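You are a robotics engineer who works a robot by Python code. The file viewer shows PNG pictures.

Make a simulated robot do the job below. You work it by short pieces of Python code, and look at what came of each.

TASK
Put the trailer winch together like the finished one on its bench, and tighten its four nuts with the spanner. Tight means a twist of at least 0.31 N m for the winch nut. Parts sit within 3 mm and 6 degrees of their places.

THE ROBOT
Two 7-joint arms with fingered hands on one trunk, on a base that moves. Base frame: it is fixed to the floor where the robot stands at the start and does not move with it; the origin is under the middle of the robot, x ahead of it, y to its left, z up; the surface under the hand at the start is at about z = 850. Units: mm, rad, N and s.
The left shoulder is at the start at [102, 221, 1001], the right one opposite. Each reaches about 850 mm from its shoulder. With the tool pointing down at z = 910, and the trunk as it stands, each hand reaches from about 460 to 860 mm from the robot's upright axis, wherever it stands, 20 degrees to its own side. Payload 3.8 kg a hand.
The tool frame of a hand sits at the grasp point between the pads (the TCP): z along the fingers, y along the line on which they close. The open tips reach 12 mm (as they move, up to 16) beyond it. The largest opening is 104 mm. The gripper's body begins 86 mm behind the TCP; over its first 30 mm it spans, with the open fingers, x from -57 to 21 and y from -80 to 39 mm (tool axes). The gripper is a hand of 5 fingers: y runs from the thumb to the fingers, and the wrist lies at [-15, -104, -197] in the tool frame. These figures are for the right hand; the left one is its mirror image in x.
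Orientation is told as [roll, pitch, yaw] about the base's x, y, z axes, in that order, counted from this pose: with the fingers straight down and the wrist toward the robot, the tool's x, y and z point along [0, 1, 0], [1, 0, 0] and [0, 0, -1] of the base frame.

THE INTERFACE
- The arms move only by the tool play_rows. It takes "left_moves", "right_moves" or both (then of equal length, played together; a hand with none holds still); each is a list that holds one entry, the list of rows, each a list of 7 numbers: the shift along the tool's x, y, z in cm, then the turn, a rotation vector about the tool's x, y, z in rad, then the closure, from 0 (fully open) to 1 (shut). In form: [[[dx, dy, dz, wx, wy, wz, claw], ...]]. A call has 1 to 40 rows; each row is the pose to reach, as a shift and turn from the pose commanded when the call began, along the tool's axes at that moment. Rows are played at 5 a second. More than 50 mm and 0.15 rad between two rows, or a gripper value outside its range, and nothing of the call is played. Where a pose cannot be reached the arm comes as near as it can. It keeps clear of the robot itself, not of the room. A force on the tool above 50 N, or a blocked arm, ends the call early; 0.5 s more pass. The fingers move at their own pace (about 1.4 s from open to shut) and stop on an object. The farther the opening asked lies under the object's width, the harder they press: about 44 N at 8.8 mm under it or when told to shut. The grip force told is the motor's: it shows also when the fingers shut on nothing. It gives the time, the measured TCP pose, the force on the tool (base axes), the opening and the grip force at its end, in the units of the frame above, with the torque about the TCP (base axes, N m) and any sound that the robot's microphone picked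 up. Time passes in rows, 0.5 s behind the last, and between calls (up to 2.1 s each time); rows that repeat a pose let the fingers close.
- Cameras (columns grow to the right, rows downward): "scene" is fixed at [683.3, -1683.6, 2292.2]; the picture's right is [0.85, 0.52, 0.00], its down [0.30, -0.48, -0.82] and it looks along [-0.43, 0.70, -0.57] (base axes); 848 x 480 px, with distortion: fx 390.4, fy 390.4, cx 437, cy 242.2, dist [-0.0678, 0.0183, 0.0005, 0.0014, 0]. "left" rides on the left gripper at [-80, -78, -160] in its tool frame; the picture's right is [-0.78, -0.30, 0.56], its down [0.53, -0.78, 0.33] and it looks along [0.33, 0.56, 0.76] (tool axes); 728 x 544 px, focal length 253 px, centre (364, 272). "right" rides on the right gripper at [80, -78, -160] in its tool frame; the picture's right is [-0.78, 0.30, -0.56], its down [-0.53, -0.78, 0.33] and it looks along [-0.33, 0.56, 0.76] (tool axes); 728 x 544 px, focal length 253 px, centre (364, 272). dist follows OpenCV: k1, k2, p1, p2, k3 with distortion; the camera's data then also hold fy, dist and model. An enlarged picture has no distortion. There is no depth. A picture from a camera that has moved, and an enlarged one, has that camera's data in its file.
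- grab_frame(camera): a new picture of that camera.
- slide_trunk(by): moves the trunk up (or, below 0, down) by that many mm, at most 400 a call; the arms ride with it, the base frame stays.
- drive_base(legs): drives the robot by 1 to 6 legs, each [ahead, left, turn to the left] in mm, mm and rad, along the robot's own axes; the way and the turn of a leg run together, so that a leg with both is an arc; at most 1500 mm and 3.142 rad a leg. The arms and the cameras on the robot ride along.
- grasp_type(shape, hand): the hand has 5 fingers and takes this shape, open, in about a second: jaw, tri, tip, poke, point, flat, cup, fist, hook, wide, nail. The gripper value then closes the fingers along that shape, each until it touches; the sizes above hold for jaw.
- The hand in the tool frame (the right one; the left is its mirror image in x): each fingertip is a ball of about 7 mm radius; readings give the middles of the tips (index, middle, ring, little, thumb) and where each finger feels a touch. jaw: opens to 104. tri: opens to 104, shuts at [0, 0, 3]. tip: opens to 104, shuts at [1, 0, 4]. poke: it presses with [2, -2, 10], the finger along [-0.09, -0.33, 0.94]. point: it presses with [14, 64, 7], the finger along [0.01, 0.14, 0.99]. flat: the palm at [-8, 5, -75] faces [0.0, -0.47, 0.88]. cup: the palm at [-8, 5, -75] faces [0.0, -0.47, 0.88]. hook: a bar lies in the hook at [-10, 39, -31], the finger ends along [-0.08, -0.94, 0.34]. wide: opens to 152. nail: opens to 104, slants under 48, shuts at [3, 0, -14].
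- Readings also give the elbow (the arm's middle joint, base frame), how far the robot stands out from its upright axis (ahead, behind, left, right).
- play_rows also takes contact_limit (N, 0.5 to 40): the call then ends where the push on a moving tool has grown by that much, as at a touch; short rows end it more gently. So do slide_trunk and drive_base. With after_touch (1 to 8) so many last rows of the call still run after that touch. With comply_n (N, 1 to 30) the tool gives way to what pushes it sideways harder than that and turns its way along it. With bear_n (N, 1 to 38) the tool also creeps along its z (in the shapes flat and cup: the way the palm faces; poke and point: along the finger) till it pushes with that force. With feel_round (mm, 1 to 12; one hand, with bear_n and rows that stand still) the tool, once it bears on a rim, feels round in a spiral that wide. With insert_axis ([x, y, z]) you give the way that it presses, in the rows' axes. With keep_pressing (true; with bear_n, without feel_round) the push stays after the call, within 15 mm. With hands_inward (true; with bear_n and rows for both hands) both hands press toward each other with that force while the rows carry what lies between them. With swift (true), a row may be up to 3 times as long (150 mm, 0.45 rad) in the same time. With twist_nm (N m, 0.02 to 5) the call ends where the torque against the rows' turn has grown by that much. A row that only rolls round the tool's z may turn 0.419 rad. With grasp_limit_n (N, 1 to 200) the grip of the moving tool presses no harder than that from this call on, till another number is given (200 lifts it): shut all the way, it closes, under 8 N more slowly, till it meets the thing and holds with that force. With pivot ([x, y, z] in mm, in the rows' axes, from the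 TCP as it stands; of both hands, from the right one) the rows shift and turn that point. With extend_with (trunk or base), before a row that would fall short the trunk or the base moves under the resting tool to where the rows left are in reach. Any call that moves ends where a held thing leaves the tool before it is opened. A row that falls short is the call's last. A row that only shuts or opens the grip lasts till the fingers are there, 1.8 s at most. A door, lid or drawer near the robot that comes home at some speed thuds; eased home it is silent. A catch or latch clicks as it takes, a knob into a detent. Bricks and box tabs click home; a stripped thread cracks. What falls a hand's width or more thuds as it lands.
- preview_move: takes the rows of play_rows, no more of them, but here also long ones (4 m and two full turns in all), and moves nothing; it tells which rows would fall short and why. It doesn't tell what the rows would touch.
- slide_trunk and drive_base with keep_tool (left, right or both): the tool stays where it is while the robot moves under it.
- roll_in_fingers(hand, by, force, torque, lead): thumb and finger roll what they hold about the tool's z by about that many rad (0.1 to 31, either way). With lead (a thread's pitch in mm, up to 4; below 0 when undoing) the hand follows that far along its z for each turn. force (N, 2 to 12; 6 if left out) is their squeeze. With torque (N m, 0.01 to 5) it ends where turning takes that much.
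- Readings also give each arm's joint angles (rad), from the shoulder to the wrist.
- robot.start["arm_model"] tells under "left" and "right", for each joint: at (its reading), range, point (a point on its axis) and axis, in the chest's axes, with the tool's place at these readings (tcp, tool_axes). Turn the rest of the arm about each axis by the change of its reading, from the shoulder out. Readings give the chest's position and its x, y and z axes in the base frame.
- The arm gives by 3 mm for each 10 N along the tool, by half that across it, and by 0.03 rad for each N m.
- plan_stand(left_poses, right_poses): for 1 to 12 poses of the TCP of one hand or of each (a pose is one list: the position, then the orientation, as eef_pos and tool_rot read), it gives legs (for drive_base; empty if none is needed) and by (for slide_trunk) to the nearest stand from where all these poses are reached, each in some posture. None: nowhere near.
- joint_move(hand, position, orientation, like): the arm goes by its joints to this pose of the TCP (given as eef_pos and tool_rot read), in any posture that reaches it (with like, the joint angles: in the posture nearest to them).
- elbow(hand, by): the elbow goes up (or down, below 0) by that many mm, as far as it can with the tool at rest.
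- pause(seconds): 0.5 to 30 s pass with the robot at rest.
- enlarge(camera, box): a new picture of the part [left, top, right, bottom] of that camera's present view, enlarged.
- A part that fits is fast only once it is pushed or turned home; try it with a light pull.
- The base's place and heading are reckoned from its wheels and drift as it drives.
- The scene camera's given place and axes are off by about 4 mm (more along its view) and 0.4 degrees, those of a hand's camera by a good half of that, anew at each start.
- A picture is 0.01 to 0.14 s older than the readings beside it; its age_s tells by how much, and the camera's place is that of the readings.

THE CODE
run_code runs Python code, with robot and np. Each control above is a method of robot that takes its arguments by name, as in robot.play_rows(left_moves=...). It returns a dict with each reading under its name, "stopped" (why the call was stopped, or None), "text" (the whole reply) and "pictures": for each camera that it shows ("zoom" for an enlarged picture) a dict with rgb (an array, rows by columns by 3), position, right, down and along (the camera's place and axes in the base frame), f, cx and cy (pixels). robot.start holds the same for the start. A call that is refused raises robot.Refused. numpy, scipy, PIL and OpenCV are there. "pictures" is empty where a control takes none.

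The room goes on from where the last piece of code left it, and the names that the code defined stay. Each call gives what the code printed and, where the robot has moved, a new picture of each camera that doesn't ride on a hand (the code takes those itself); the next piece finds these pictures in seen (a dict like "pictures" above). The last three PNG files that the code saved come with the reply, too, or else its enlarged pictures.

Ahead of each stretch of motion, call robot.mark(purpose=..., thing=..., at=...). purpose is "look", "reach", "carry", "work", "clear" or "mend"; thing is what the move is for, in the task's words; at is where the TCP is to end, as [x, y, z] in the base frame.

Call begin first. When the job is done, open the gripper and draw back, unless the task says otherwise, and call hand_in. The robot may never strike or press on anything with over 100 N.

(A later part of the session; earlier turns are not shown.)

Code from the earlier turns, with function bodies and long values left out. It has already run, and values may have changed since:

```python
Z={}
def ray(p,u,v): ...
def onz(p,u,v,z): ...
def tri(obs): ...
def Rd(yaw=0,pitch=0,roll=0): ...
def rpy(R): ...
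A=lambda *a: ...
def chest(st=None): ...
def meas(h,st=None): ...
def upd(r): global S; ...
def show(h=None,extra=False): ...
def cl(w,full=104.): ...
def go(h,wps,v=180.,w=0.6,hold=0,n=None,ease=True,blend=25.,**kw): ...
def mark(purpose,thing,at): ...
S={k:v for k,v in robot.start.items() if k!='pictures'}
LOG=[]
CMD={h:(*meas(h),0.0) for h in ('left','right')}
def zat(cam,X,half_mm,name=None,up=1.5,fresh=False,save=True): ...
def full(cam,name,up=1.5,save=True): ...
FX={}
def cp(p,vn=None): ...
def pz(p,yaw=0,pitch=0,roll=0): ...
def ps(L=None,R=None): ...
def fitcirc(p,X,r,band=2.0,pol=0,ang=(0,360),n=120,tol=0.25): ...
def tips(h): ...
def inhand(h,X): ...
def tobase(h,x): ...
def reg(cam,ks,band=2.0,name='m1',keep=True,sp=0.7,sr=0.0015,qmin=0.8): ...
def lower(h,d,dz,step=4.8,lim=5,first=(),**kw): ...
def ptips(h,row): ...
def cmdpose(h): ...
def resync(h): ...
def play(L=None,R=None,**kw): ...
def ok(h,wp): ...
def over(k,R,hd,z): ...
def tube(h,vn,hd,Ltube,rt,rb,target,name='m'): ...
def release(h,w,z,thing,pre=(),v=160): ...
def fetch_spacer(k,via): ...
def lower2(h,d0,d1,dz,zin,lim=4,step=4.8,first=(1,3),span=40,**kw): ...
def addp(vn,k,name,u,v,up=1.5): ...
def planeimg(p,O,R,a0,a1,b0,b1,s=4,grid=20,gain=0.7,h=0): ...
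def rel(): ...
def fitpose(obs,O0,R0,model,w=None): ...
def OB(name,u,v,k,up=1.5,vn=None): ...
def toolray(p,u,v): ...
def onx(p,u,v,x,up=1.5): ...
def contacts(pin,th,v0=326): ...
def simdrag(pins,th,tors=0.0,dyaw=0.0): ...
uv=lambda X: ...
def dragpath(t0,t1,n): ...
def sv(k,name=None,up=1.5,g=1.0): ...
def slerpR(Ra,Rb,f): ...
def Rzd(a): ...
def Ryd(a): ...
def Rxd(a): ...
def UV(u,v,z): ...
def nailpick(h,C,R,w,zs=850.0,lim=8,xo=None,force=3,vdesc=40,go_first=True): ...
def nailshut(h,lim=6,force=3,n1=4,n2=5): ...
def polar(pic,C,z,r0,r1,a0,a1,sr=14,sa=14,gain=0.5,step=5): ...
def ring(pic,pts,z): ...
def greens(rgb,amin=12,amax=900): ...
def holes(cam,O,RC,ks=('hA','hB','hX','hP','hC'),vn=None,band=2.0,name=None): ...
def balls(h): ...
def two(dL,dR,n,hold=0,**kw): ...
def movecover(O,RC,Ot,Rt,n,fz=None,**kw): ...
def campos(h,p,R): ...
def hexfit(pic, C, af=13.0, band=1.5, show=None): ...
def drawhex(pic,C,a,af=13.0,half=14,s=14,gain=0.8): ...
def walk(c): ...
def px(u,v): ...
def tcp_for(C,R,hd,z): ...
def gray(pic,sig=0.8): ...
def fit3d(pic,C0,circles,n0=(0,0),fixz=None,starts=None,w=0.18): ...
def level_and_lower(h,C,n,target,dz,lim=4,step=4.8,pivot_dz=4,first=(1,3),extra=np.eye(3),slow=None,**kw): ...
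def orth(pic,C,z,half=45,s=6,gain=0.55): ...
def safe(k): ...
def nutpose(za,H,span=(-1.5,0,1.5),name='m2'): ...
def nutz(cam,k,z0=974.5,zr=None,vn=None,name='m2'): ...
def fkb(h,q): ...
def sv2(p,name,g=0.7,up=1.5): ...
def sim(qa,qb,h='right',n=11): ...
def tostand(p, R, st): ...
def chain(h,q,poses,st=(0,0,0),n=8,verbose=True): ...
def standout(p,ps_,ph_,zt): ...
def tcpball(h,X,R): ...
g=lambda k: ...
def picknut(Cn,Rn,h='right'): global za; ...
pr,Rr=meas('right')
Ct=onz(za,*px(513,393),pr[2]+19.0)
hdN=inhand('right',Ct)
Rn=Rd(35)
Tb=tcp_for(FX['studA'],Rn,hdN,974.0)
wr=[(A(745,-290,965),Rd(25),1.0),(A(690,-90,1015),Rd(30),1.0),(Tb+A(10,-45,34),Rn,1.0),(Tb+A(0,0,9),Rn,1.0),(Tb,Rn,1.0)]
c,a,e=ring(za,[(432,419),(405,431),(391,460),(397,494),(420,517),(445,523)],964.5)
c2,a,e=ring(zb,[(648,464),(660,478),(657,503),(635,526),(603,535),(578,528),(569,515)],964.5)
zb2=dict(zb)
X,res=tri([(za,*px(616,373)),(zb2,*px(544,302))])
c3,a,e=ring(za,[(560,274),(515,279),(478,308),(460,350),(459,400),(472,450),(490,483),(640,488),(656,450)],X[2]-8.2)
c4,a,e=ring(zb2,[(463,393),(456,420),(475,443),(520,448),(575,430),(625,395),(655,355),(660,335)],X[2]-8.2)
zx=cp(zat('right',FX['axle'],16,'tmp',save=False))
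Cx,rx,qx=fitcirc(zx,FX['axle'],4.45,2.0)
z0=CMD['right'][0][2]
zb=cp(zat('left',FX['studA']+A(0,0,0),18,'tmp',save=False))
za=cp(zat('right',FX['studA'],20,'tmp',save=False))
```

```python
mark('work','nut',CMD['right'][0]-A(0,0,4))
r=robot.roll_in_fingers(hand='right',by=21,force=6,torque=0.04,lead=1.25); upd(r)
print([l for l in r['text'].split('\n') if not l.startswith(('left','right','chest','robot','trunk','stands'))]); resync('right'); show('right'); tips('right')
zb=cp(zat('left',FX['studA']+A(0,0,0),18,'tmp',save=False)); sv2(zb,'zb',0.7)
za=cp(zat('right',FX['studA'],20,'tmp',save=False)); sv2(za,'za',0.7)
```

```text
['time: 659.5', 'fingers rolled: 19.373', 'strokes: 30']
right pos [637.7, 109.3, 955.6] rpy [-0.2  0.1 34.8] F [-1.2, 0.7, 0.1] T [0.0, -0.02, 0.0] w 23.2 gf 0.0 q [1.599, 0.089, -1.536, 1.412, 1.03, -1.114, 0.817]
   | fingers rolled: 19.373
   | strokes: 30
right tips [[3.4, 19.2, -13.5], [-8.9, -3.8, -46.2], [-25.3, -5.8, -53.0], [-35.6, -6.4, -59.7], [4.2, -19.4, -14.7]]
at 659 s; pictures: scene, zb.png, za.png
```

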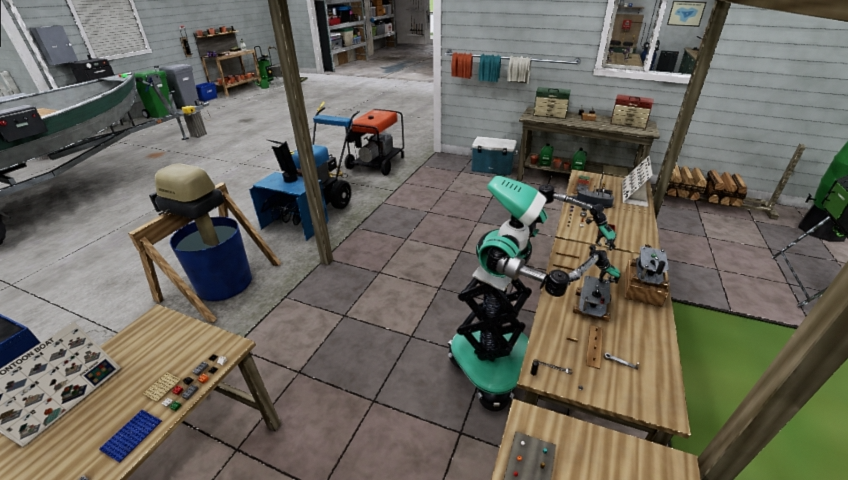

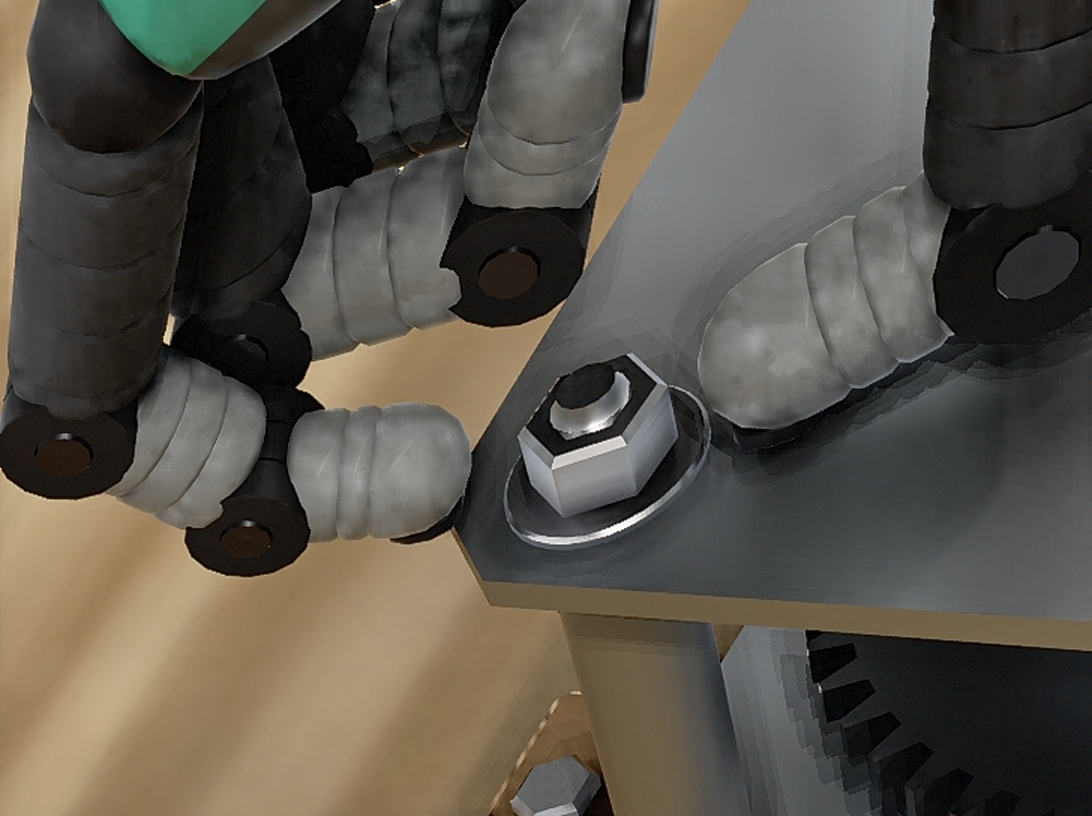

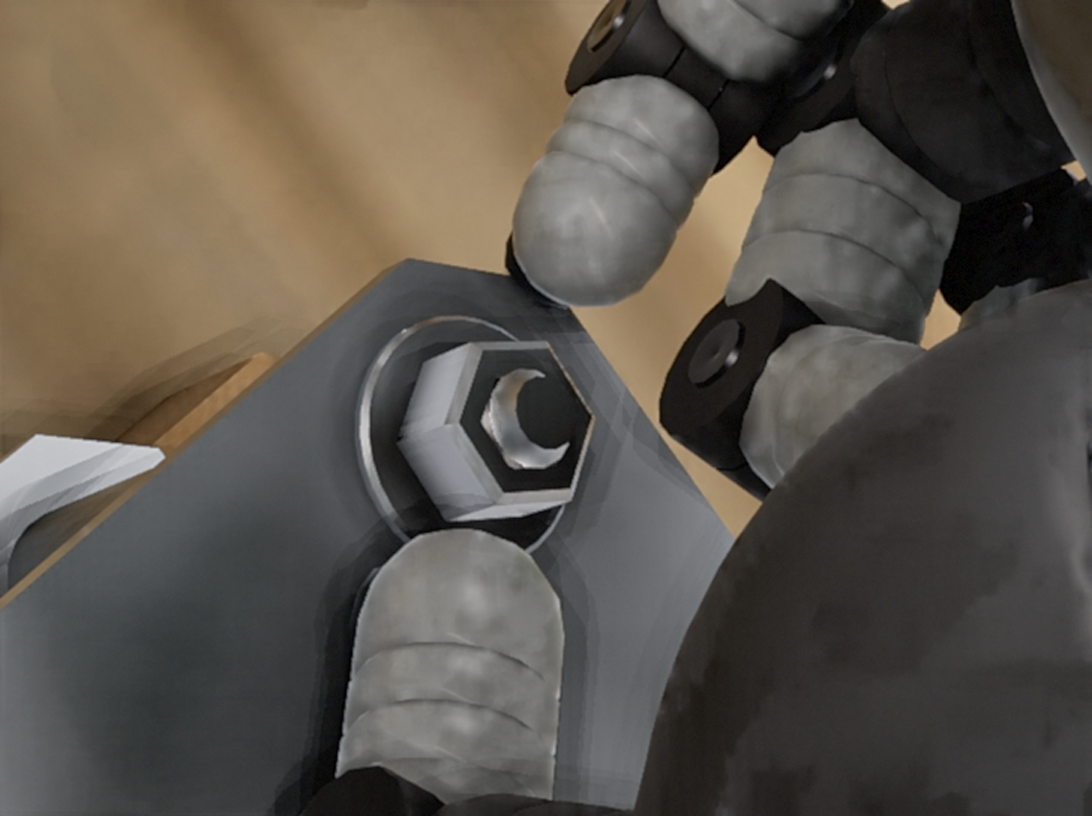

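```python
standout(za,(547,410),(525,419.5),976.8)
for x in LOG:
    if x['time']<320:
        f=lambda h:(x.get(h+'_shape'),x.get(h+'_gripper_width'),x.get(h+'_gripper_force'),x.get(h+'_wrist_force',[0,0,0])[2],x.get(h+'_wrist_torque')[:2],round(x.get(h+'_eef_pos')[2]))
        if (x['left_gripper_force']>2 or x['right_gripper_force']>2): print(x['time'],f('left') if x['left_gripper_force']>2 else '', '|', f('right') if x['right_gripper_force']>2 else '')
```

```text
stud [634.71 112.7  976.8 ] stands out 3.13 resid 0.12
13.9 ('tri', 0.0, 43.3, 0.0, [0.0, 0.02], 869) | 
20.8 ('tri', 27.1, 12.2, 0.4, [-0.01, 0.01], 869) | 
22.5 ('tri', 24.1, 15.3, -5.0, [0.0, 0.0], 889) | 
25.8 ('tri', 24.2, 17.7, -5.6, [-0.01, 0.0], 1002) | 
30.3 ('tri', 18.5, 18.1, -0.5, [-0.03, -0.06], 931) | 
42.5  | ('tri', 51.3, 11.1, -0.4, [-0.03, 0.02], 882)
45.8  | ('tri', 50.0, 15.1, -1.2, [0.01, 0.0], 1017)
50.5  | ('tri', 50.0, 14.9, 0.0, [0.02, 0.03], 930)
59.6 ('tri', 25.7, 10.9, -0.2, [0.0, 0.03], 867) | 
75.5 ('nail', 31.8, 11.1, -0.6, [0.01, 0.03], 845) | 
81.3 ('nail', 23.8, 8.1, 2.8, [0.0, 0.0], 846) | 
82.7 ('nail', 23.0, 7.4, -1.3, [-0.01, 0.01], 878) | 
87.5 ('nail', 22.9, 7.9, -2.0, [0.01, -0.01], 979) | 
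90.4 ('nail', 23.1, 7.8, -0.7, [-0.04, -0.02], 940) | 
96.0  | ('tri', 6.8, 10.0, -0.9, [0.0, -0.01], 924)
99.4  | ('tri', 6.9, 10.3, -1.6, [0.01, 0.03], 1048)
104.6  | ('tri', 6.6, 9.3, -0.5, [-0.01, 0.01], 947)
113.2  | ('tri', 12.2, 10.0, 0.2, [0.01, 0.02], 923)
117.0  | ('tri', 11.9, 9.8, -0.1, [0.0, 0.02], 1046)
122.2  | ('tri', 11.9, 9.9, -2.2, [0.03, 0.01], 949)
131.1  | ('tri', 10.6, 9.8, 0.1, [-0.02, 0.01], 924)
134.2  | ('tri', 10.2, 10.3, -0.6, [0.0, 0.01], 1046)
139.4  | ('tri', 8.7, 9.8, -0.1, [-0.01, 0.0], 951)
149.0  | ('tri', 12.0, 7.7, 0.7, [0.0, 0.05], 939)
151.5  | ('tri', 9.9, 11.4, -1.0, [-0.01, 0.0], 1022)
154.6  | ('tri', 9.2, 11.6, -1.6, [-0.01, 0.02], 1020)
157.5  | ('tri', 8.5, 10.9, -1.7, [0.01, -0.02], 1018)
159.5  | ('tri', 9.0, 10.7, -1.5, [0.01, -0.03], 1020)
161.9 ('wide', 130.1, 24.5, 4.1, [-0.05, 0.02], 860) | ('tri', 9.6, 11.1, -0.9, [-0.05, -0.01], 1020)
163.6 ('wide', 98.5, 23.7, 12.6, [-0.52, 0.28], 874) | ('tri', 10.0, 11.1, -1.1, [-0.03, 0.02], 1020)
165.3  | ('tri', 10.0, 11.1, -1.4, [-0.03, 0.03], 1020)
167.0  | ('tri', 8.2, 10.8, -1.7, [0.02, -0.05], 1020)
169.4  | ('tri', 8.2, 10.8, -0.6, [0.03, -0.01], 1020)
171.4  | ('tri', 7.8, 11.0, -1.3, [-0.02, 0.02], 1020)
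172.3  | ('tri', 7.8, 11.3, -1.8, [0.0, -0.01], 1020)
174.8  | ('tri', 7.7, 11.1, -2.0, [0.0, -0.02], 1020)
177.3 ('tip', 7.3, 6.3, 1.3, [0.0, 0.0], 885) | ('tri', 8.1, 10.6, -1.6, [0.0, 0.0], 1020)
179.8 ('tip', 0.1, 6.8, 0.7, [-0.01, -0.04], 889) | ('tri', 8.1, 10.9, -2.0, [0.04, 0.02], 1020)
183.5 ('tip', 0.1, 14.3, -0.8, [-0.02, -0.02], 920) | ('tri', 9.0, 10.3, -2.2, [0.0, 0.03], 1020)
184.4  | ('tri', 9.0, 10.4, -2.5, [0.0, -0.01], 1020)
186.6  | ('tri', 8.6, 10.9, -0.6, [0.0, 0.0], 1020)
188.2  | ('tri', 8.6, 11.1, -1.7, [0.03, 0.02], 1020)
190.7 ('tri', 18.8, 5.2, 1.5, [0.0, 0.0], 875) | ('tri', 7.1, 10.6, -1.2, [-0.01, 0.02], 1020)
193.2  | ('tri', 8.6, 10.6, -1.3, [0.0, -0.02], 1020)
194.1  | ('tri', 8.6, 10.9, -1.0, [0.01, 0.0], 1020)
202.2  | ('tri', 8.6, 11.1, -0.3, [-0.02, 0.01], 1020)
204.1  | ('tri', 8.6, 10.8, -1.8, [0.0, 0.0], 1020)
205.4  | ('tri', 9.4, 10.5, -0.6, [0.01, -0.01], 1020)
207.1 ('tip', 35.3, 18.0, -0.5, [0.1, 0.07], 862) | ('tri', 9.4, 10.6, -2.0, [-0.01, 0.01], 1020)
209.4 ('tip', 30.7, 18.4, -8.3, [-0.04, -0.03], 893) | ('tri', 9.5, 10.7, -1.6, [0.02, 0.01], 1020)
211.9 ('tip', 30.3, 17.5, -8.0, [-0.04, -0.02], 890) | ('tri', 9.5, 11.5, -0.6, [0.0, -0.01], 1020)
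215.6  | ('tri', 9.5, 10.8, -1.4, [0.01, 0.02], 1021)
217.5  | ('tri', 9.5, 11.4, -1.5, [-0.03, -0.01], 1021)
219.3  | ('tri', 9.5, 11.1, -1.9, [0.0, 0.0], 1020)
220.2  | ('tri', 9.5, 11.3, -1.0, [0.01, -0.01], 1021)
227.0  | ('tri', 9.5, 10.7, -1.7, [0.01, -0.01], 1021)
228.2  | ('tri', 9.5, 10.8, -1.2, [0.02, 0.02], 1021)
229.7 ('nail', 14.5, 6.0, 3.2, [-0.09, -0.04], 843) | ('tri', 9.5, 11.0, -0.9, [0.0, 0.01], 1021)
231.0 ('nail', 13.3, 6.4, -0.5, [0.05, -0.02], 868) | ('tri', 9.5, 11.2, -2.1, [-0.01, 0.01], 1021)
234.6 ('nail', 13.4, 6.0, 1.2, [0.0, 0.01], 1010) | ('tri', 7.9, 10.8, -0.5, [-0.01, 0.01], 1021)
237.3 ('nail', 13.4, 6.5, 0.0, [0.01, 0.03], 974) | ('tri', 9.4, 11.4, -1.4, [0.0, 0.0], 1021)
240.3  | ('tri', 9.3, 10.5, -1.7, [-0.01, -0.02], 1021)
244.9  | ('tri', 9.3, 10.7, -0.9, [0.0, -0.03], 1108)
251.4  | ('tri', 9.3, 10.9, -0.9, [-0.02, 0.01], 981)
at 659 s; pictures: none, as the robot has not moved
```

```python
cc,CC=chest(); qR=np.array(S['right_joint angles']); qL=np.array(S['left_joint angles'])
B0=np.array(S['robot x, y, heading'])
def chainS(h,q,poses,st,dz=0,n=8,verbose=True):
    # st: absolute stand (x,y,heading deg)
    B=np.array(S['robot x, y, heading']); Rz_=Rzd(np.degrees(B[2])-st[2])
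    P=[(nm,Rz_@(np.array(p,float)-A(st[0],st[1],dz))+A(B[0],B[1],0),Rz_@R) for nm,p,R in poses]
    return chain(h,q,P,n=n,verbose=verbose)
Tck=A(784.2,-290,866.5); Rck=Rd(100,0,7.3)
for st in [(117,-53,30),(117,-53,35),(125,-110,28),(130,-150,25),(135,-180,25)]:
    print(st,'u',round(uv(A(st[0],st[1],0))[0])); chainS('right',qR,[('mid',A(720,-200,1010),Rd(60)),('above',Tck+A(0,0,40),Rck),('crank',Tck,Rck)],st)
print(ps(R=[pz(Tck,100,0,7.3)]))
rest=[('crank on',A(617.5,-66,1030),Rd(10)),('nut4',A(686,-520,843),Rd(-20)),('pin',A(611,-29,987),Rd(10)),('grip',A(484,-546,905),Rd(10)),('grip on',A(631,-142,1085),Rd(20)),
('span',UV(413,-563,843),Rd(-80,0,25)),('rake0',UV(385,-110,843),Rd(-80,0,25)),('rake1',UV(485,-110,843),Rd(-80,0,25)),('rake2',UV(385,-150,843),Rd(-53,0,25)),
('C',A(535,-142,965),Rd(-30,0,0)),('B',A(490,36,965),Rd(-40)),('A',A(690,60,965),Rd(45)),('W',A(545,-70,995),Rd(-60))]
for st in [(40,-80,10),(30,-60,0),(40,-130,10)]:
    print(st); chainS('right',qR,rest,st)
```

```text
(117, -53, 30) u 106
mid          [ 1.62  1.69 -1.43  1.84  1.85 -1.05 -0.42] err 0.0 0.0 worst 0.0
above        [ 1.48  1.15 -1.53  0.68  2.26 -1.62 -1.68] err 0.0 0.0 worst 0.0
crank        [ 1.4   1.09 -1.53  0.59  2.29 -1.59 -1.76] err 0.0 0.0 worst 0.0
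(117, -53, 35) u 106
mid          [ 1.67  1.84 -1.47  1.89  1.86 -1.06 -0.44] err 0.0 0.0 worst 0.0
above        [ 1.54  1.33 -1.66  0.8   2.34 -1.58 -1.69] err 0.0 0.0 worst 0.0
crank        [ 1.44  1.28 -1.68  0.73  2.41 -1.53 -1.77] err 0.0 0.0 worst 0.0
(125, -110, 28) u 104
mid          [ 1.6   1.52 -1.39  1.87  1.74 -1.03 -0.24] err 0.0 0.0 worst 0.0
above        [ 1.45  1.11 -1.43  0.85  2.19 -1.54 -1.52] err 0.0 0.0 worst 0.0
crank        [ 1.37  1.06 -1.44  0.79  2.22 -1.49 -1.59] err 0.0 0.0 worst 0.0
(130, -150, 25) u 102
mid          [ 1.58  1.34 -1.37  1.85  1.65 -1.04 -0.12] err 0.0 0.0 worst 0.0
above        [ 1.42  0.98 -1.35  0.87  2.12 -1.51 -1.43] err 0.0 0.0 worst 0.0
crank        [ 1.36  0.94 -1.36  0.81  2.13 -1.46 -1.5 ] err 0.0 0.0 worst 0.0
(135, -180, 25) u 102
mid          [ 1.59  1.27 -1.37  1.85  1.59 -1.04 -0.03] err 0.0 0.0 worst 0.0
above        [ 1.41  0.96 -1.33  0.93  2.1  -1.47 -1.36] err 0.0 0.0 worst 0.0
crank        [ 1.35  0.92 -1.34  0.87  2.11 -1.42 -1.43] err 0.0 0.0 worst 0.0
legs: [[150.0, -75.0, 0.0]]
by: -100.0
(40, -80, 10)
crank on     [ 1.71  0.66 -1.46  1.74  1.04 -1.39  1.11] err 0.0 0.0 worst 0.0
nut4         [ 1.39  1.28 -1.6   1.33  1.06 -0.76  0.86] err 0.0 0.0 worst 0.0
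pin          [ 1.65  0.56 -1.5   1.7   0.95 -1.36  1.2 ] err 0.0 0.0 worst 0.0
grip         [ 1.56  2.04 -1.71  1.95  1.6  -0.68 -0.12] err 0.0 0.0 worst 0.0
grip on      [ 1.82  0.88 -1.43  1.75  1.27 -1.3   0.73] err 0.0 0.0 worst 0.0
span         [ 1.38  1.68 -1.82  2.21  0.45 -1.31  2.62] err 0.0 0.0 worst 0.0
rake0        [ 1.09  0.43 -1.54  2.04  0.57 -2.01  3.  ] err 35.0 0.303 worst 35.0
rake1        [ 1.29  0.22 -1.62  1.63  0.71 -2.01  3.  ] err 13.6 0.099 worst 32.8
rake2        [ 1.32  0.5  -1.85  2.26  0.51 -2.01  3.  ] err 1.2 0.011 worst 12.1
C            [ 1.7   0.76 -1.63  2.06  0.97 -1.79  1.96] err 0.0 0.0 worst 0.0
B            [ 1.66  0.09 -1.59  1.6   1.07 -2.01  2.28] err 0.0 0.0 worst 0.0
A            [ 1.61  0.22 -1.48  0.99  1.35 -0.96  0.2 ] err 0.0 0.0 worst 0.0
W            [ 1.82  0.33 -1.68  1.61  1.29 -2.01  2.41] err 0.0 0.0 worst 0.0
(30, -60, 0)
crank on     [ 1.71  0.44 -1.46  1.55  1.07 -1.32  0.98] err 0.0 0.0 worst 0.0
nut4         [ 1.4   0.93 -1.52  1.01  1.14 -0.77  0.64] err 0.0 0.0 worst 0.0
pin          [ 1.64  0.34 -1.49  1.51  0.97 -1.29  1.06] err 0.0 0.0 worst 0.0
grip         [ 1.48  1.7  -1.6   1.78  1.63 -0.7  -0.14] err 0.0 0.0 worst 0.0
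grip on      [ 1.81  0.63 -1.44  1.54  1.31 -1.24  0.6 ] err 0.0 0.0 worst 0.0
span         [ 1.31  1.42 -1.67  2.04  0.49 -1.3   2.5 ] err 0.0 0.0 worst 0.0
rake0        [ 1.23  0.24 -1.66  1.91  0.66 -2.01  3.  ] err 24.8 0.207 worst 24.8
rake1        [ 1.32  0.03 -1.68  1.52  0.69 -2.    3.  ] err 0.0 0.0 worst 22.2
rake2        [ 1.4   0.4  -1.89  2.19  0.53 -1.89  2.91] err 0.0 0.0 worst 0.0
C            [ 1.76  0.57 -1.69  1.91  0.99 -1.67  1.86] err 0.0 0.0 worst 0.0
B            [ 1.71 -0.06 -1.64  1.48  1.09 -1.9   2.17] err 0.0 0.0 worst 0.0
A            [ 1.61 -0.14 -1.4   0.55  1.45 -0.96 -0.12] err 0.0 0.0 worst 0.0
W            [ 1.74  0.15 -1.58  1.45  1.13 -2.01  2.24] err 0.0 0.0 worst 0.0
(40, -130, 10)
crank on     [ 1.72  0.5  -1.47  1.63  1.02 -1.41  1.15] err 0.0 0.0 worst 0.0
nut4         [ 1.41  1.25 -1.61  1.43  0.96 -0.83  1.02] err 0.0 0.0 worst 0.0
pin          [ 1.65  0.39 -1.51  1.57  0.94 -1.38  1.22] err 0.0 0.0 worst 0.0
grip         [ 1.51  2.02 -1.67  2.1   1.42 -0.66  0.13] err 0.0 0.0 worst 0.0
grip on      [ 1.81  0.73 -1.43  1.69  1.23 -1.33  0.81] err 0.0 0.0 worst 0.0
span         [ 1.31  1.56 -1.76  2.26  0.46 -1.45  2.71] err 0.0 0.0 worst 0.0
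rake0        [ 1.18  0.21 -1.59  1.82  0.67 -2.01  3.  ] err 37.9 0.304 worst 37.9
rake1        [ 1.31  0.01 -1.63  1.41  0.74 -2.01  3.  ] err 12.3 0.076 worst 35.4
rake2        [ 1.32  0.33 -1.81  2.12  0.58 -2.01  3.  ] err 3.1 0.027 worst 11.6
C            [ 1.69  0.58 -1.62  1.95  0.98 -1.83  2.  ] err 0.0 0.0 worst 0.0
B            [ 1.66 -0.08 -1.58  1.38  1.05 -1.99  2.23] err 0.0 0.0 worst 0.0
A            [ 1.6   0.01 -1.44  0.75  1.33 -0.96  0.15] err 0.0 0.0 worst 0.0
W            [ 1.81  0.16 -1.68  1.44  1.3  -2.01  2.41] err 0.0 0.0 worst 0.0
at 659 s; pictures: scene
```

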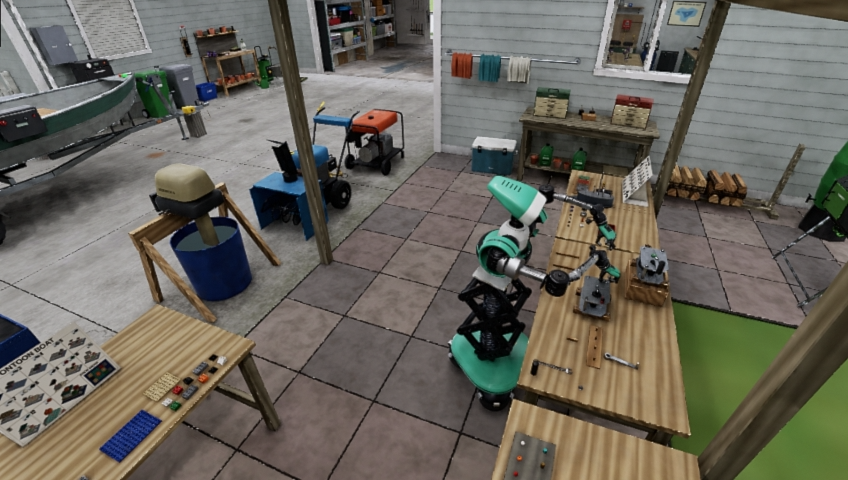

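```python
Tck=A(779.3,-291,867); Rck=Rd(100,0,7.3)
seqs=[('mid',A(720,-200,1010),Rd(60)),('above',Tck+A(0,0,40),Rck),('crank',Tck,Rck),('crank up',A(617.5,-66,1035),Rd(10)),('crank on',A(617.5,-66,995),Rd(10)),('nut4',A(686,-520,843),Rd(4)),('pin',A(611,-29,1005),Rd(10)),('grip',A(484,-546,905),Rd(20)),('grip on',A(631,-142,1095),Rd(30))]
for st in [(117,-53,0),(117,-53,18),(128,-110,18),(133,-130,20)]:
    print(st,'u',round(uv(A(st[0],st[1],0))[0])); chainS('right',qR,seqs,st)
sp=[('span',UV(391,-563,843),Rd(-80,0,8)),('rake0',UV(375,-90,843),Rd(-83,0,8)),('rake1',UV(485,-90,843),Rd(-83,0,8)),('rake2',UV(375,-130,843),Rd(-50,0,8))]
def hp(k,az,z,d=140,roll=8): return (k+str(az),A(FX[k][0]+d*np.cos(np.radians(az)),FX[k][1]+d*np.sin(np.radians(az)),z),Rd(az+90,0,roll))
sp+=[hp('studC',-110,965),hp('studC',-150,965),hp('pin',-115,1000),hp('pin',-150,1000),hp('studB',-100,965),hp('studB',-140,965),hp('studA',-131,965),hp('studA',-161,965)]
for st,dz in [((0,0,0),0),((0,60,-5),0),((20,60,-5),70)]:
    print(st,dz); q=chainS('right',qR,[('x',A(500,-400,1000),Rd(0))],st,dz,verbose=False); chainS('right',q,sp,st,dz)
```

```text
(117, -53, 0) u 106
mid          [ 1.54  0.73 -1.26  1.33  1.72 -1.18 -0.5 ] err 0.0 0.0 worst 0.0
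above        [ 1.55  0.26 -1.22  0.19  1.82 -1.6  -1.78] err 30.9 0.172 worst 30.9
crank        [ 1.49  0.26 -1.26  0.19  1.86 -1.53 -1.81] err 33.1 0.185 worst 33.1
crank up     [ 1.62  0.57 -1.34  1.92  1.   -1.51  1.14] err 0.0 0.0 worst 11.6
crank on     [ 1.56  0.58 -1.39  1.94  0.92 -1.45  1.17] err 0.0 0.0 worst 0.0
nut4         [ 1.26  1.27 -1.43  1.36  1.47 -0.65  0.05] err 0.0 0.0 worst 0.0
pin          [ 1.57  0.46 -1.38  1.89  0.91 -1.51  1.21] err 0.0 0.0 worst 0.0
grip         [ 1.49  1.96 -1.65  1.93  1.89 -0.72 -0.57] err 0.0 0.0 worst 0.0
grip on      [ 1.78  0.84 -1.35  1.89  1.39 -1.28  0.56] err 0.0 0.0 worst 0.0
(117, -53, 18) u 106
mid          [ 1.55  1.31 -1.33  1.68  1.79 -1.09 -0.41] err 0.0 0.0 worst 0.0
above        [ 1.52  0.63 -1.35  0.19  2.01 -1.74 -1.81] err 3.7 0.02 worst 3.7
crank        [ 1.46  0.63 -1.41  0.19  2.09 -1.67 -1.85] err 6.3 0.035 worst 6.3
crank up     [ 1.83 -0.16 -0.23  0.03  0.06 -1.82  0.26] err 133.6 0.696 worst 133.6
crank on     [ 1.74 -0.16 -0.19  0.03 -0.   -1.76  0.28] err 134.2 0.715 worst 134.2
nut4         [ 1.22  0.97  0.39  0.03  0.54 -1.29 -0.97] err 65.3 0.362 worst 142.7
pin          [ 1.76 -0.27 -0.22  0.03 -0.02 -1.77  0.38] err 127.5 0.681 worst 142.9
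grip         [ 0.65  1.3   0.83  0.03  0.86 -1.89 -1.51] err 108.7 0.564 worst 183.5
grip on      [ 1.94  0.16  0.01  0.03  0.18 -1.91 -0.37] err 133.4 0.655 worst 166.8
(128, -110, 18) u 107
mid          [ 1.56  1.22 -1.34  1.74  1.7  -1.07 -0.24] err 0.0 0.0 worst 0.0
above        [ 1.46  0.75 -1.32  0.59  2.04 -1.63 -1.56] err 0.0 0.0 worst 0.0
crank        [ 1.41  0.68 -1.32  0.47  2.04 -1.6  -1.65] err 0.0 0.0 worst 0.0
crank up     [ 1.65  0.82 -1.36  2.12  1.01 -1.64  1.37] err 0.0 0.0 worst 0.0
crank on     [ 1.58  0.83 -1.41  2.14  0.92 -1.58  1.41] err 0.0 0.0 worst 0.0
nut4         [ 1.31  1.8  -1.66  1.77  1.29 -0.49  0.42] err 0.0 0.0 worst 0.0
pin          [ 1.64  0.7  -1.44  2.06  0.94 -1.62  1.46] err 0.0 0.0 worst 0.0
grip         [ 0.86  2.49 -1.6   2.21 -0.3   0.31  1.81] err 0.0 0.0 worst 16.6
grip on      [ 0.02  2.57  0.07  2.11 -0.41  0.38  3.  ] err 15.9 0.22 worst 15.9
(133, -130, 20) u 108
mid          [ 1.57  1.24 -1.35  1.79  1.67 -1.05 -0.17] err 0.0 0.0 worst 0.0
above        [ 1.43  0.85 -1.32  0.77  2.07 -1.56 -1.47] err 0.0 0.0 worst 0.0
crank        [ 1.37  0.81 -1.33  0.7   2.08 -1.52 -1.54] err 0.0 0.0 worst 0.0
crank up     [ 1.65  0.79 -1.36  2.12  1.   -1.67  1.42] err 0.0 0.0 worst 0.0
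crank on     [ 1.59  0.81 -1.42  2.14  0.91 -1.61  1.46] err 0.0 0.0 worst 0.0
nut4         [ 1.3   1.86 -1.67  1.85  1.19 -0.49  0.54] err 0.0 0.0 worst 0.0
pin          [ 1.64  0.67 -1.45  2.05  0.94 -1.64  1.5 ] err 0.0 0.0 worst 0.0
grip         [ 0.87  2.55 -1.64  2.28 -0.27  0.28  1.78] err 0.0 0.0 worst 22.7
grip on      [ 0.04  2.57  0.06  2.14 -0.38  0.36  3.  ] err 17.9 0.25 worst 17.9
(0, 0, 0) 0
span         [ 1.38  1.34 -1.63  1.77  0.76 -1.37  2.08] err 0.0 0.0 worst 0.0
rake0        [ 1.44  0.21 -1.74  1.76  1.12 -2.01  3.  ] err 8.7 0.073 worst 8.7
rake1        [ 1.49  0.05 -1.75  1.32  1.07 -1.9   2.78] err 0.0 0.0 worst 5.4
rake2        [ 1.59  0.45 -1.93  2.12  0.85 -1.79  2.67] err 0.0 0.0 worst 0.0
studC-110    [ 1.93  1.05 -1.9   2.04  0.99 -1.19  1.55] err 0.0 0.0 worst 0.0
studC-150    [ 1.88  0.7  -1.83  2.12  1.13 -1.81  2.47] err 0.0 0.0 worst 0.0
pin-115      [ 1.94  0.84 -1.82  1.92  1.06 -1.33  1.66] err 0.0 0.0 worst 0.0
pin-150      [ 1.92  0.52 -1.77  1.9   1.22 -1.83  2.42] err 0.0 0.0 worst 0.0
studB-100    [ 1.89  0.62 -1.84  1.95  1.   -1.25  1.7 ] err 0.0 0.0 worst 0.0
studB-140    [ 1.84  0.25 -1.75  1.91  1.19 -1.85  2.55] err 0.0 0.0 worst 0.0
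studA-131    [ 1.84  0.24 -1.79  1.59  1.1  -1.59  2.14] err 0.0 0.0 worst 0.0
studA-161    [ 1.77 -0.12 -1.73  1.24  1.26 -1.92  2.58] err 0.0 0.0 worst 0.0
(0, 60, -5) 0
span         [ 1.37  1.25 -1.58  1.57  0.78 -1.27  1.91] err 0.0 0.0 worst 0.0
rake0        [ 1.45  0.3  -1.77  1.88  1.06 -2.01  3.  ] err 1.0 0.009 worst 1.0
rake1        [ 1.5   0.13 -1.76  1.41  1.03 -1.87  2.72] err 0.0 0.0 worst 0.0
rake2        [ 1.61  0.57 -1.96  2.18  0.78 -1.71  2.55] err 0.0 0.0 worst 0.0
studC-110    [ 1.93  1.06 -1.9   1.95  1.04 -1.08  1.38] err 0.0 0.0 worst 0.0
studC-150    [ 1.91  0.78 -1.85  2.12  1.07 -1.72  2.33] err 0.0 0.0 worst 0.0
pin-115      [ 1.94  0.86 -1.83  1.86  1.08 -1.23  1.52] err 0.0 0.0 worst 0.0
pin-150      [ 1.94  0.59 -1.8   1.93  1.17 -1.75  2.3 ] err 0.0 0.0 worst 0.0
studB-100    [ 1.89  0.68 -1.85  1.95  1.02 -1.16  1.58] err 0.0 0.0 worst 0.0
studB-140    [ 1.86  0.35 -1.78  2.    1.15 -1.78  2.46] err 0.0 0.0 worst 0.0
studA-131    [ 1.85  0.31 -1.8   1.65  1.07 -1.53  2.07] err 0.0 0.0 worst 0.0
studA-161    [ 1.79 -0.03 -1.74  1.38  1.24 -1.89  2.54] err 0.0 0.0 worst 0.0
(20, 60, -5) 70
span         [ 1.26  1.22 -1.64  1.52  0.7  -1.14  2.04] err 0.0 0.0 worst 0.0
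rake0        [ 1.21  0.3  -1.75  1.81  0.81 -2.01  2.99] err 0.0 0.0 worst 0.0
rake1        [ 1.29  0.12 -1.71  1.37  0.82 -1.85  2.73] err 0.0 0.0 worst 0.0
rake2        [ 1.38  0.56 -1.98  2.1   0.56 -1.7   2.58] err 0.0 0.0 worst 0.0
studC-110    [ 1.79  1.08 -1.95  2.    0.84 -1.    1.51] err 0.0 0.0 worst 0.0
studC-150    [ 1.71  0.79 -1.87  2.15  0.88 -1.71  2.41] err 0.0 0.0 worst 0.0
pin-115      [ 1.8   0.9  -1.86  1.94  0.91 -1.18  1.63] err 0.0 0.0 worst 0.0
pin-150      [ 1.76  0.61 -1.8   1.99  1.   -1.75  2.39] err 0.0 0.0 worst 0.0
studB-100    [ 1.75  0.69 -1.91  1.99  0.81 -1.13  1.7 ] err 0.0 0.0 worst 0.0
studB-140    [ 1.64  0.35 -1.8   2.03  0.94 -1.82  2.52] err 0.0 0.0 worst 0.0
studA-131    [ 1.67  0.32 -1.81  1.7   0.9  -1.54  2.15] err 0.0 0.0 worst 0.0
studA-161    [ 1.58 -0.01 -1.72  1.42  1.05 -1.91  2.61] err 0.0 0.0 worst 0.0
at 659 s; pictures: none, as the robot has not moved
```

```python
pR,RR,cR=CMD['right']
wr=[(pR+A(0,0,45),RR,cR),(A(685,-60,1020),Rd(50),cR),(A(660,-400,945),Rd(78),cR)]
def drive(legs):
    B=np.array(S['robot x, y, heading'])
    r=robot.drive_base(legs=legs); upd(r); B2=np.array(S['robot x, y, heading']); print(r['stopped'],B2)
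    for h in ('left','right'): resync(h); print(h,meas(h)[0],CMD[h][0].round(1),np.degrees(rpy(CMD[h][1])).round(1))
def shape(h,s):
    r=robot.grasp_type(shape=s,hand=h); upd(r); CMD[h]=(CMD[h][0],CMD[h][1],0.0); resync(h)
if ok('right',wr):
    mark('reach','crank',A(779,-291,867)); go('right',wr,v=200); show('right')
    shape('right','tri')
    drive([[30,-73,float(np.radians(20))]])
    show('right'); tips('right'); full('right','right')
    za=cp(zat('right',A(790,-290,865),75,'tmp',save=False)); sv2(za,'za',0.8)
```

```text
right pos [660.4, -399.7, 944.2] rpy [ 0.  -0.3 77.9] F [0.1, 0.2, -0.4] T [0.0, 0.01, 0.04] w 0.0 gf 4.9 q [1.337, 1.033, -1.14, 1.182, 1.981, -1.424, -1.283]
   | right joints allow a turn about the tool's z of: [4.189, -1.047]
None [ 161.8   -119.       0.339]
left [ 452.   382.  1021.3] [ 450.5  382.  1020. ] [ 0.1 -0.2 -0.5]
right [ 788.3 -264.3  943.1] [ 787.  -263.6  945. ] [-0.1 -0.2 97.4]
right pos [788.3, -264.3, 943.1] rpy [-0.1 -0.2 97.3] F [-0.1, 0.3, -0.7] T [0.03, -0.01, -0.02] w 97.8 gf 0.1 q [1.337, 1.035, -1.141, 1.187, 1.979, -1.422, -1.279]
right tips [[7.4, 55.2, 3.8], [-8.8, 58.5, 4.6], [-24.6, -7.4, -55.5], [-36.5, -7.0, -61.9], [0.8, -59.6, 2.1]]
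at 671 s; pictures: scene, right.png, za.png
```

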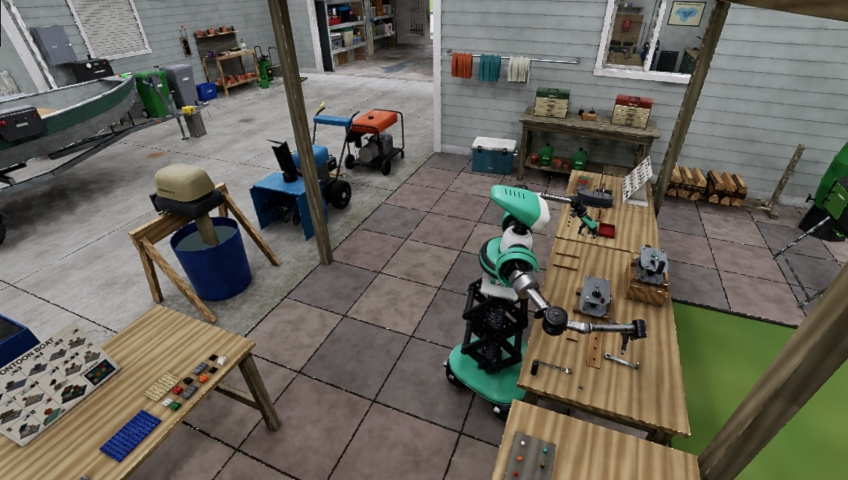

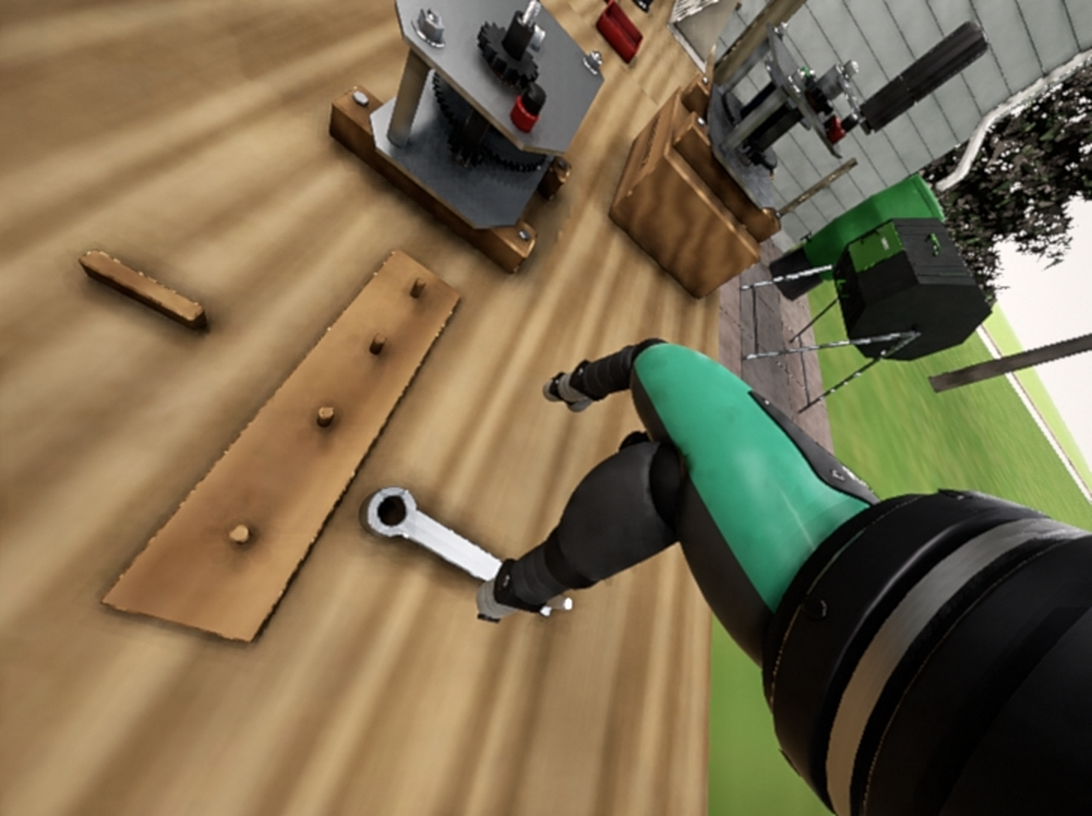

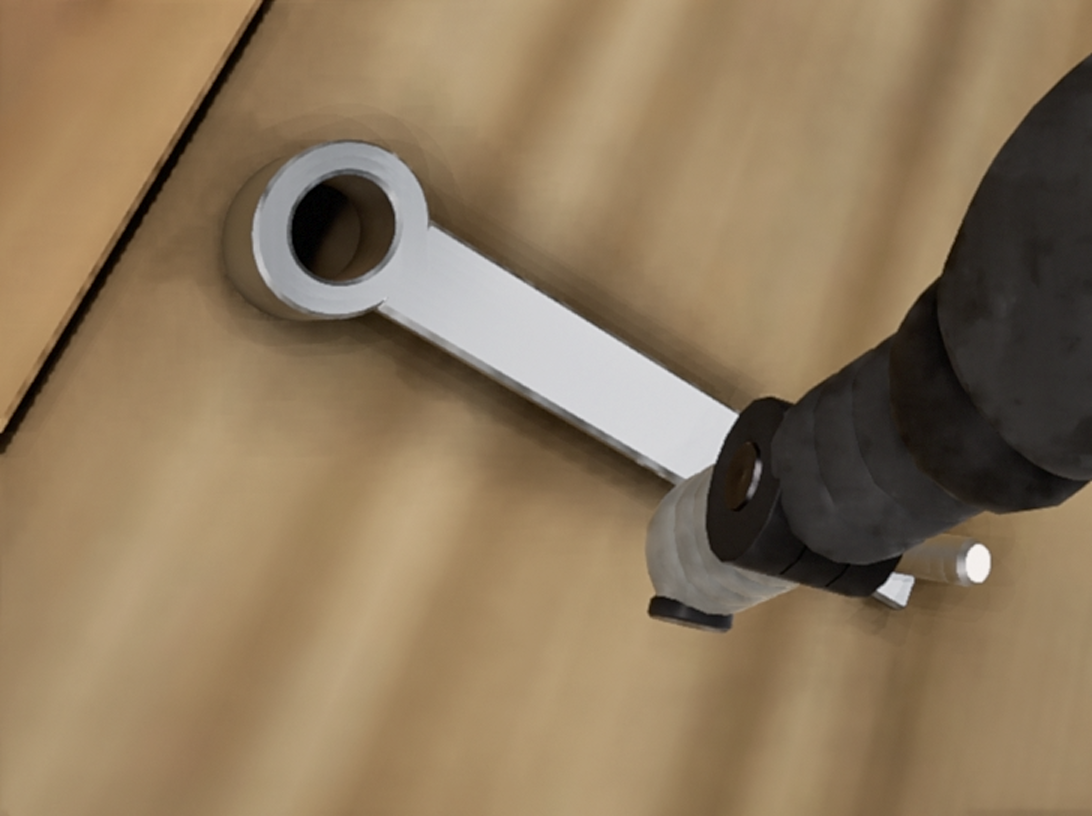

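```python
zs=zat('scene',A(330,-180,780),200,'zs')
g_=[Z['right']]
hub=onz(za,*px(341,228),872.6); print('hub',hub.round(2))
for z in (871.6,872.6,873.6):
    c,a,e=ring(za,[(345,170),(385,185),(402,225),(385,268),(340,287),(300,270),(288,232),(305,190)],z); print(z,c.round(2),e)
# arm edges on the sloping plane
def onslope(p,q,H,az,sl=np.tan(np.radians(7.3)),dz=0):
    o,d=ray(p,*px(*q)); e=A(np.cos(np.radians(az)),np.sin(np.radians(az)),0); n=A(sl*e[0],sl*e[1],1); return o+d*((H+A(0,0,dz)-o)@n)/(d@n)
H=A(c[0],c[1],872.6); c,a,e=ring(za,[(345,170),(385,185),(402,225),(385,268),(340,287),(300,270),(288,232),(305,190)],872.6); H=A(c[0],c[1],872.6)
P=[onslope(za,q,H,10) for q in ((429,226),(737,415),(385,302),(684,478))]
for X in P: print(X.round(2),uv(X-H).round(2))
print('az',np.degrees(np.arctan2(*(P[1]-P[0])[[1,0]])),np.degrees(np.arctan2(*(P[3]-P[2])[[1,0]])))
full('left','left')
```

```text
hub [ 746.52 -300.21  872.6 ]
871.6 [ 747.3  -299.57    8.96] 0.26994007276442034
872.6 [ 747.17 -299.79    8.92] 0.2687982833381515
873.6 [ 747.05 -300.02    8.88] 0.2676564939209918
[ 758.24 -291.97  871.03] [12.25  5.78]
[ 827.73 -286.46  862.14] [81.64 -0.85]
[ 759.37 -305.44  871.19] [11.03 -7.68]
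[ 823.45 -300.84  863.  ] [ 74.94 -14.27]
az 4.538567417582269 4.107490905983554
at 674 s; pictures: zs.png, left.png
```

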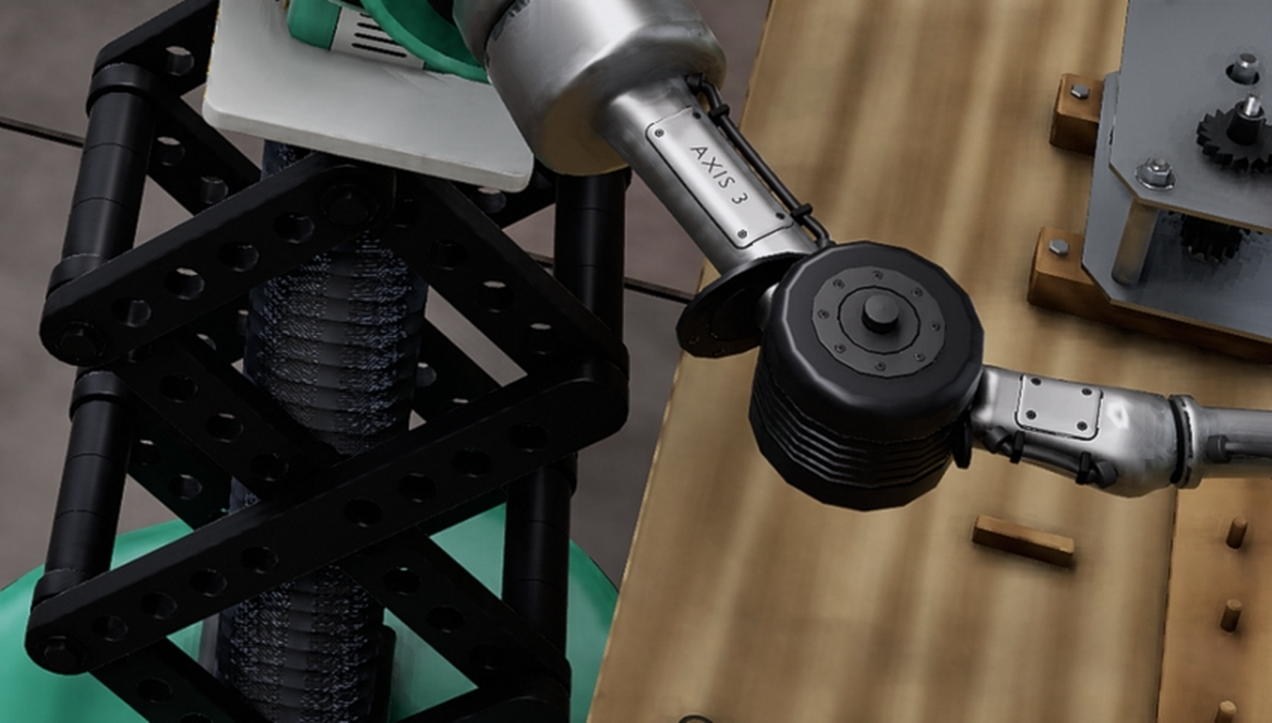

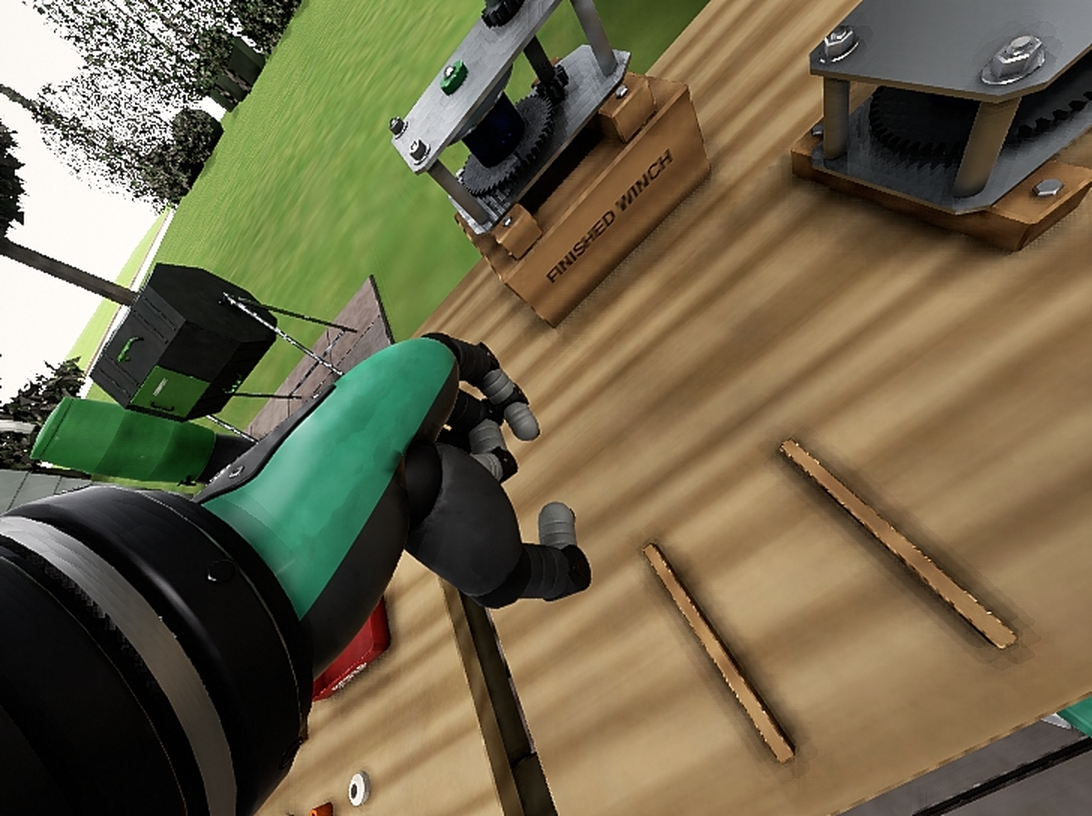

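```python
Rck=Rd(94.3,0,7.3); G=A(782.8,-297.0,862.8); Tck=G-Rck@A(0.5,-0.5,3.5); print(Tck)
wr=[(Tck+A(0,3,38),Rck,cl(40)),(Tck,Rck,cl(28))]
if ok('right',wr):
    mark('reach','crank',Tck); go('right',wr,v=70,blend=12); show('right'); tips('right')
pr,Rr=meas('right'); print([ (pr+Rr@np.array(t)).round(1) for t in S['right_fingertips']])
za=cp(zat('right',A(775,-297,865),42,'tmp',save=False)); sv2(za,'za',0.8)
```

```text
[ 783.701 -296.431  866.208]
right pos [783.9, -296.8, 865.6] rpy [ 7.  -0.3 94.1] F [0.4, -0.8, -0.3] T [-0.02, 0.0, 0.03] w 30.6 gf 4.8 q [1.222, 0.958, -1.143, 0.956, 1.998, -1.443, -1.386]
   | right joints allow a turn about the tool's z of: [4.014, -0.524]
right tips [[8.9, 22.3, 4.5], [-9.1, 20.9, 4.3], [-24.9, -6.6, -56.0], [-36.5, -7.0, -62.5], [0.0, -21.1, 3.2]]
[array([ 772.9, -275.2,  862.3]), array([ 790.9, -275.3,  860.3]), array([ 815.8, -301.4,  918.1]), array([ 828.1, -300.9,  923.2]), array([ 785. , -317.9,  862.3])]
at 679 s; pictures: scene, za.png
```

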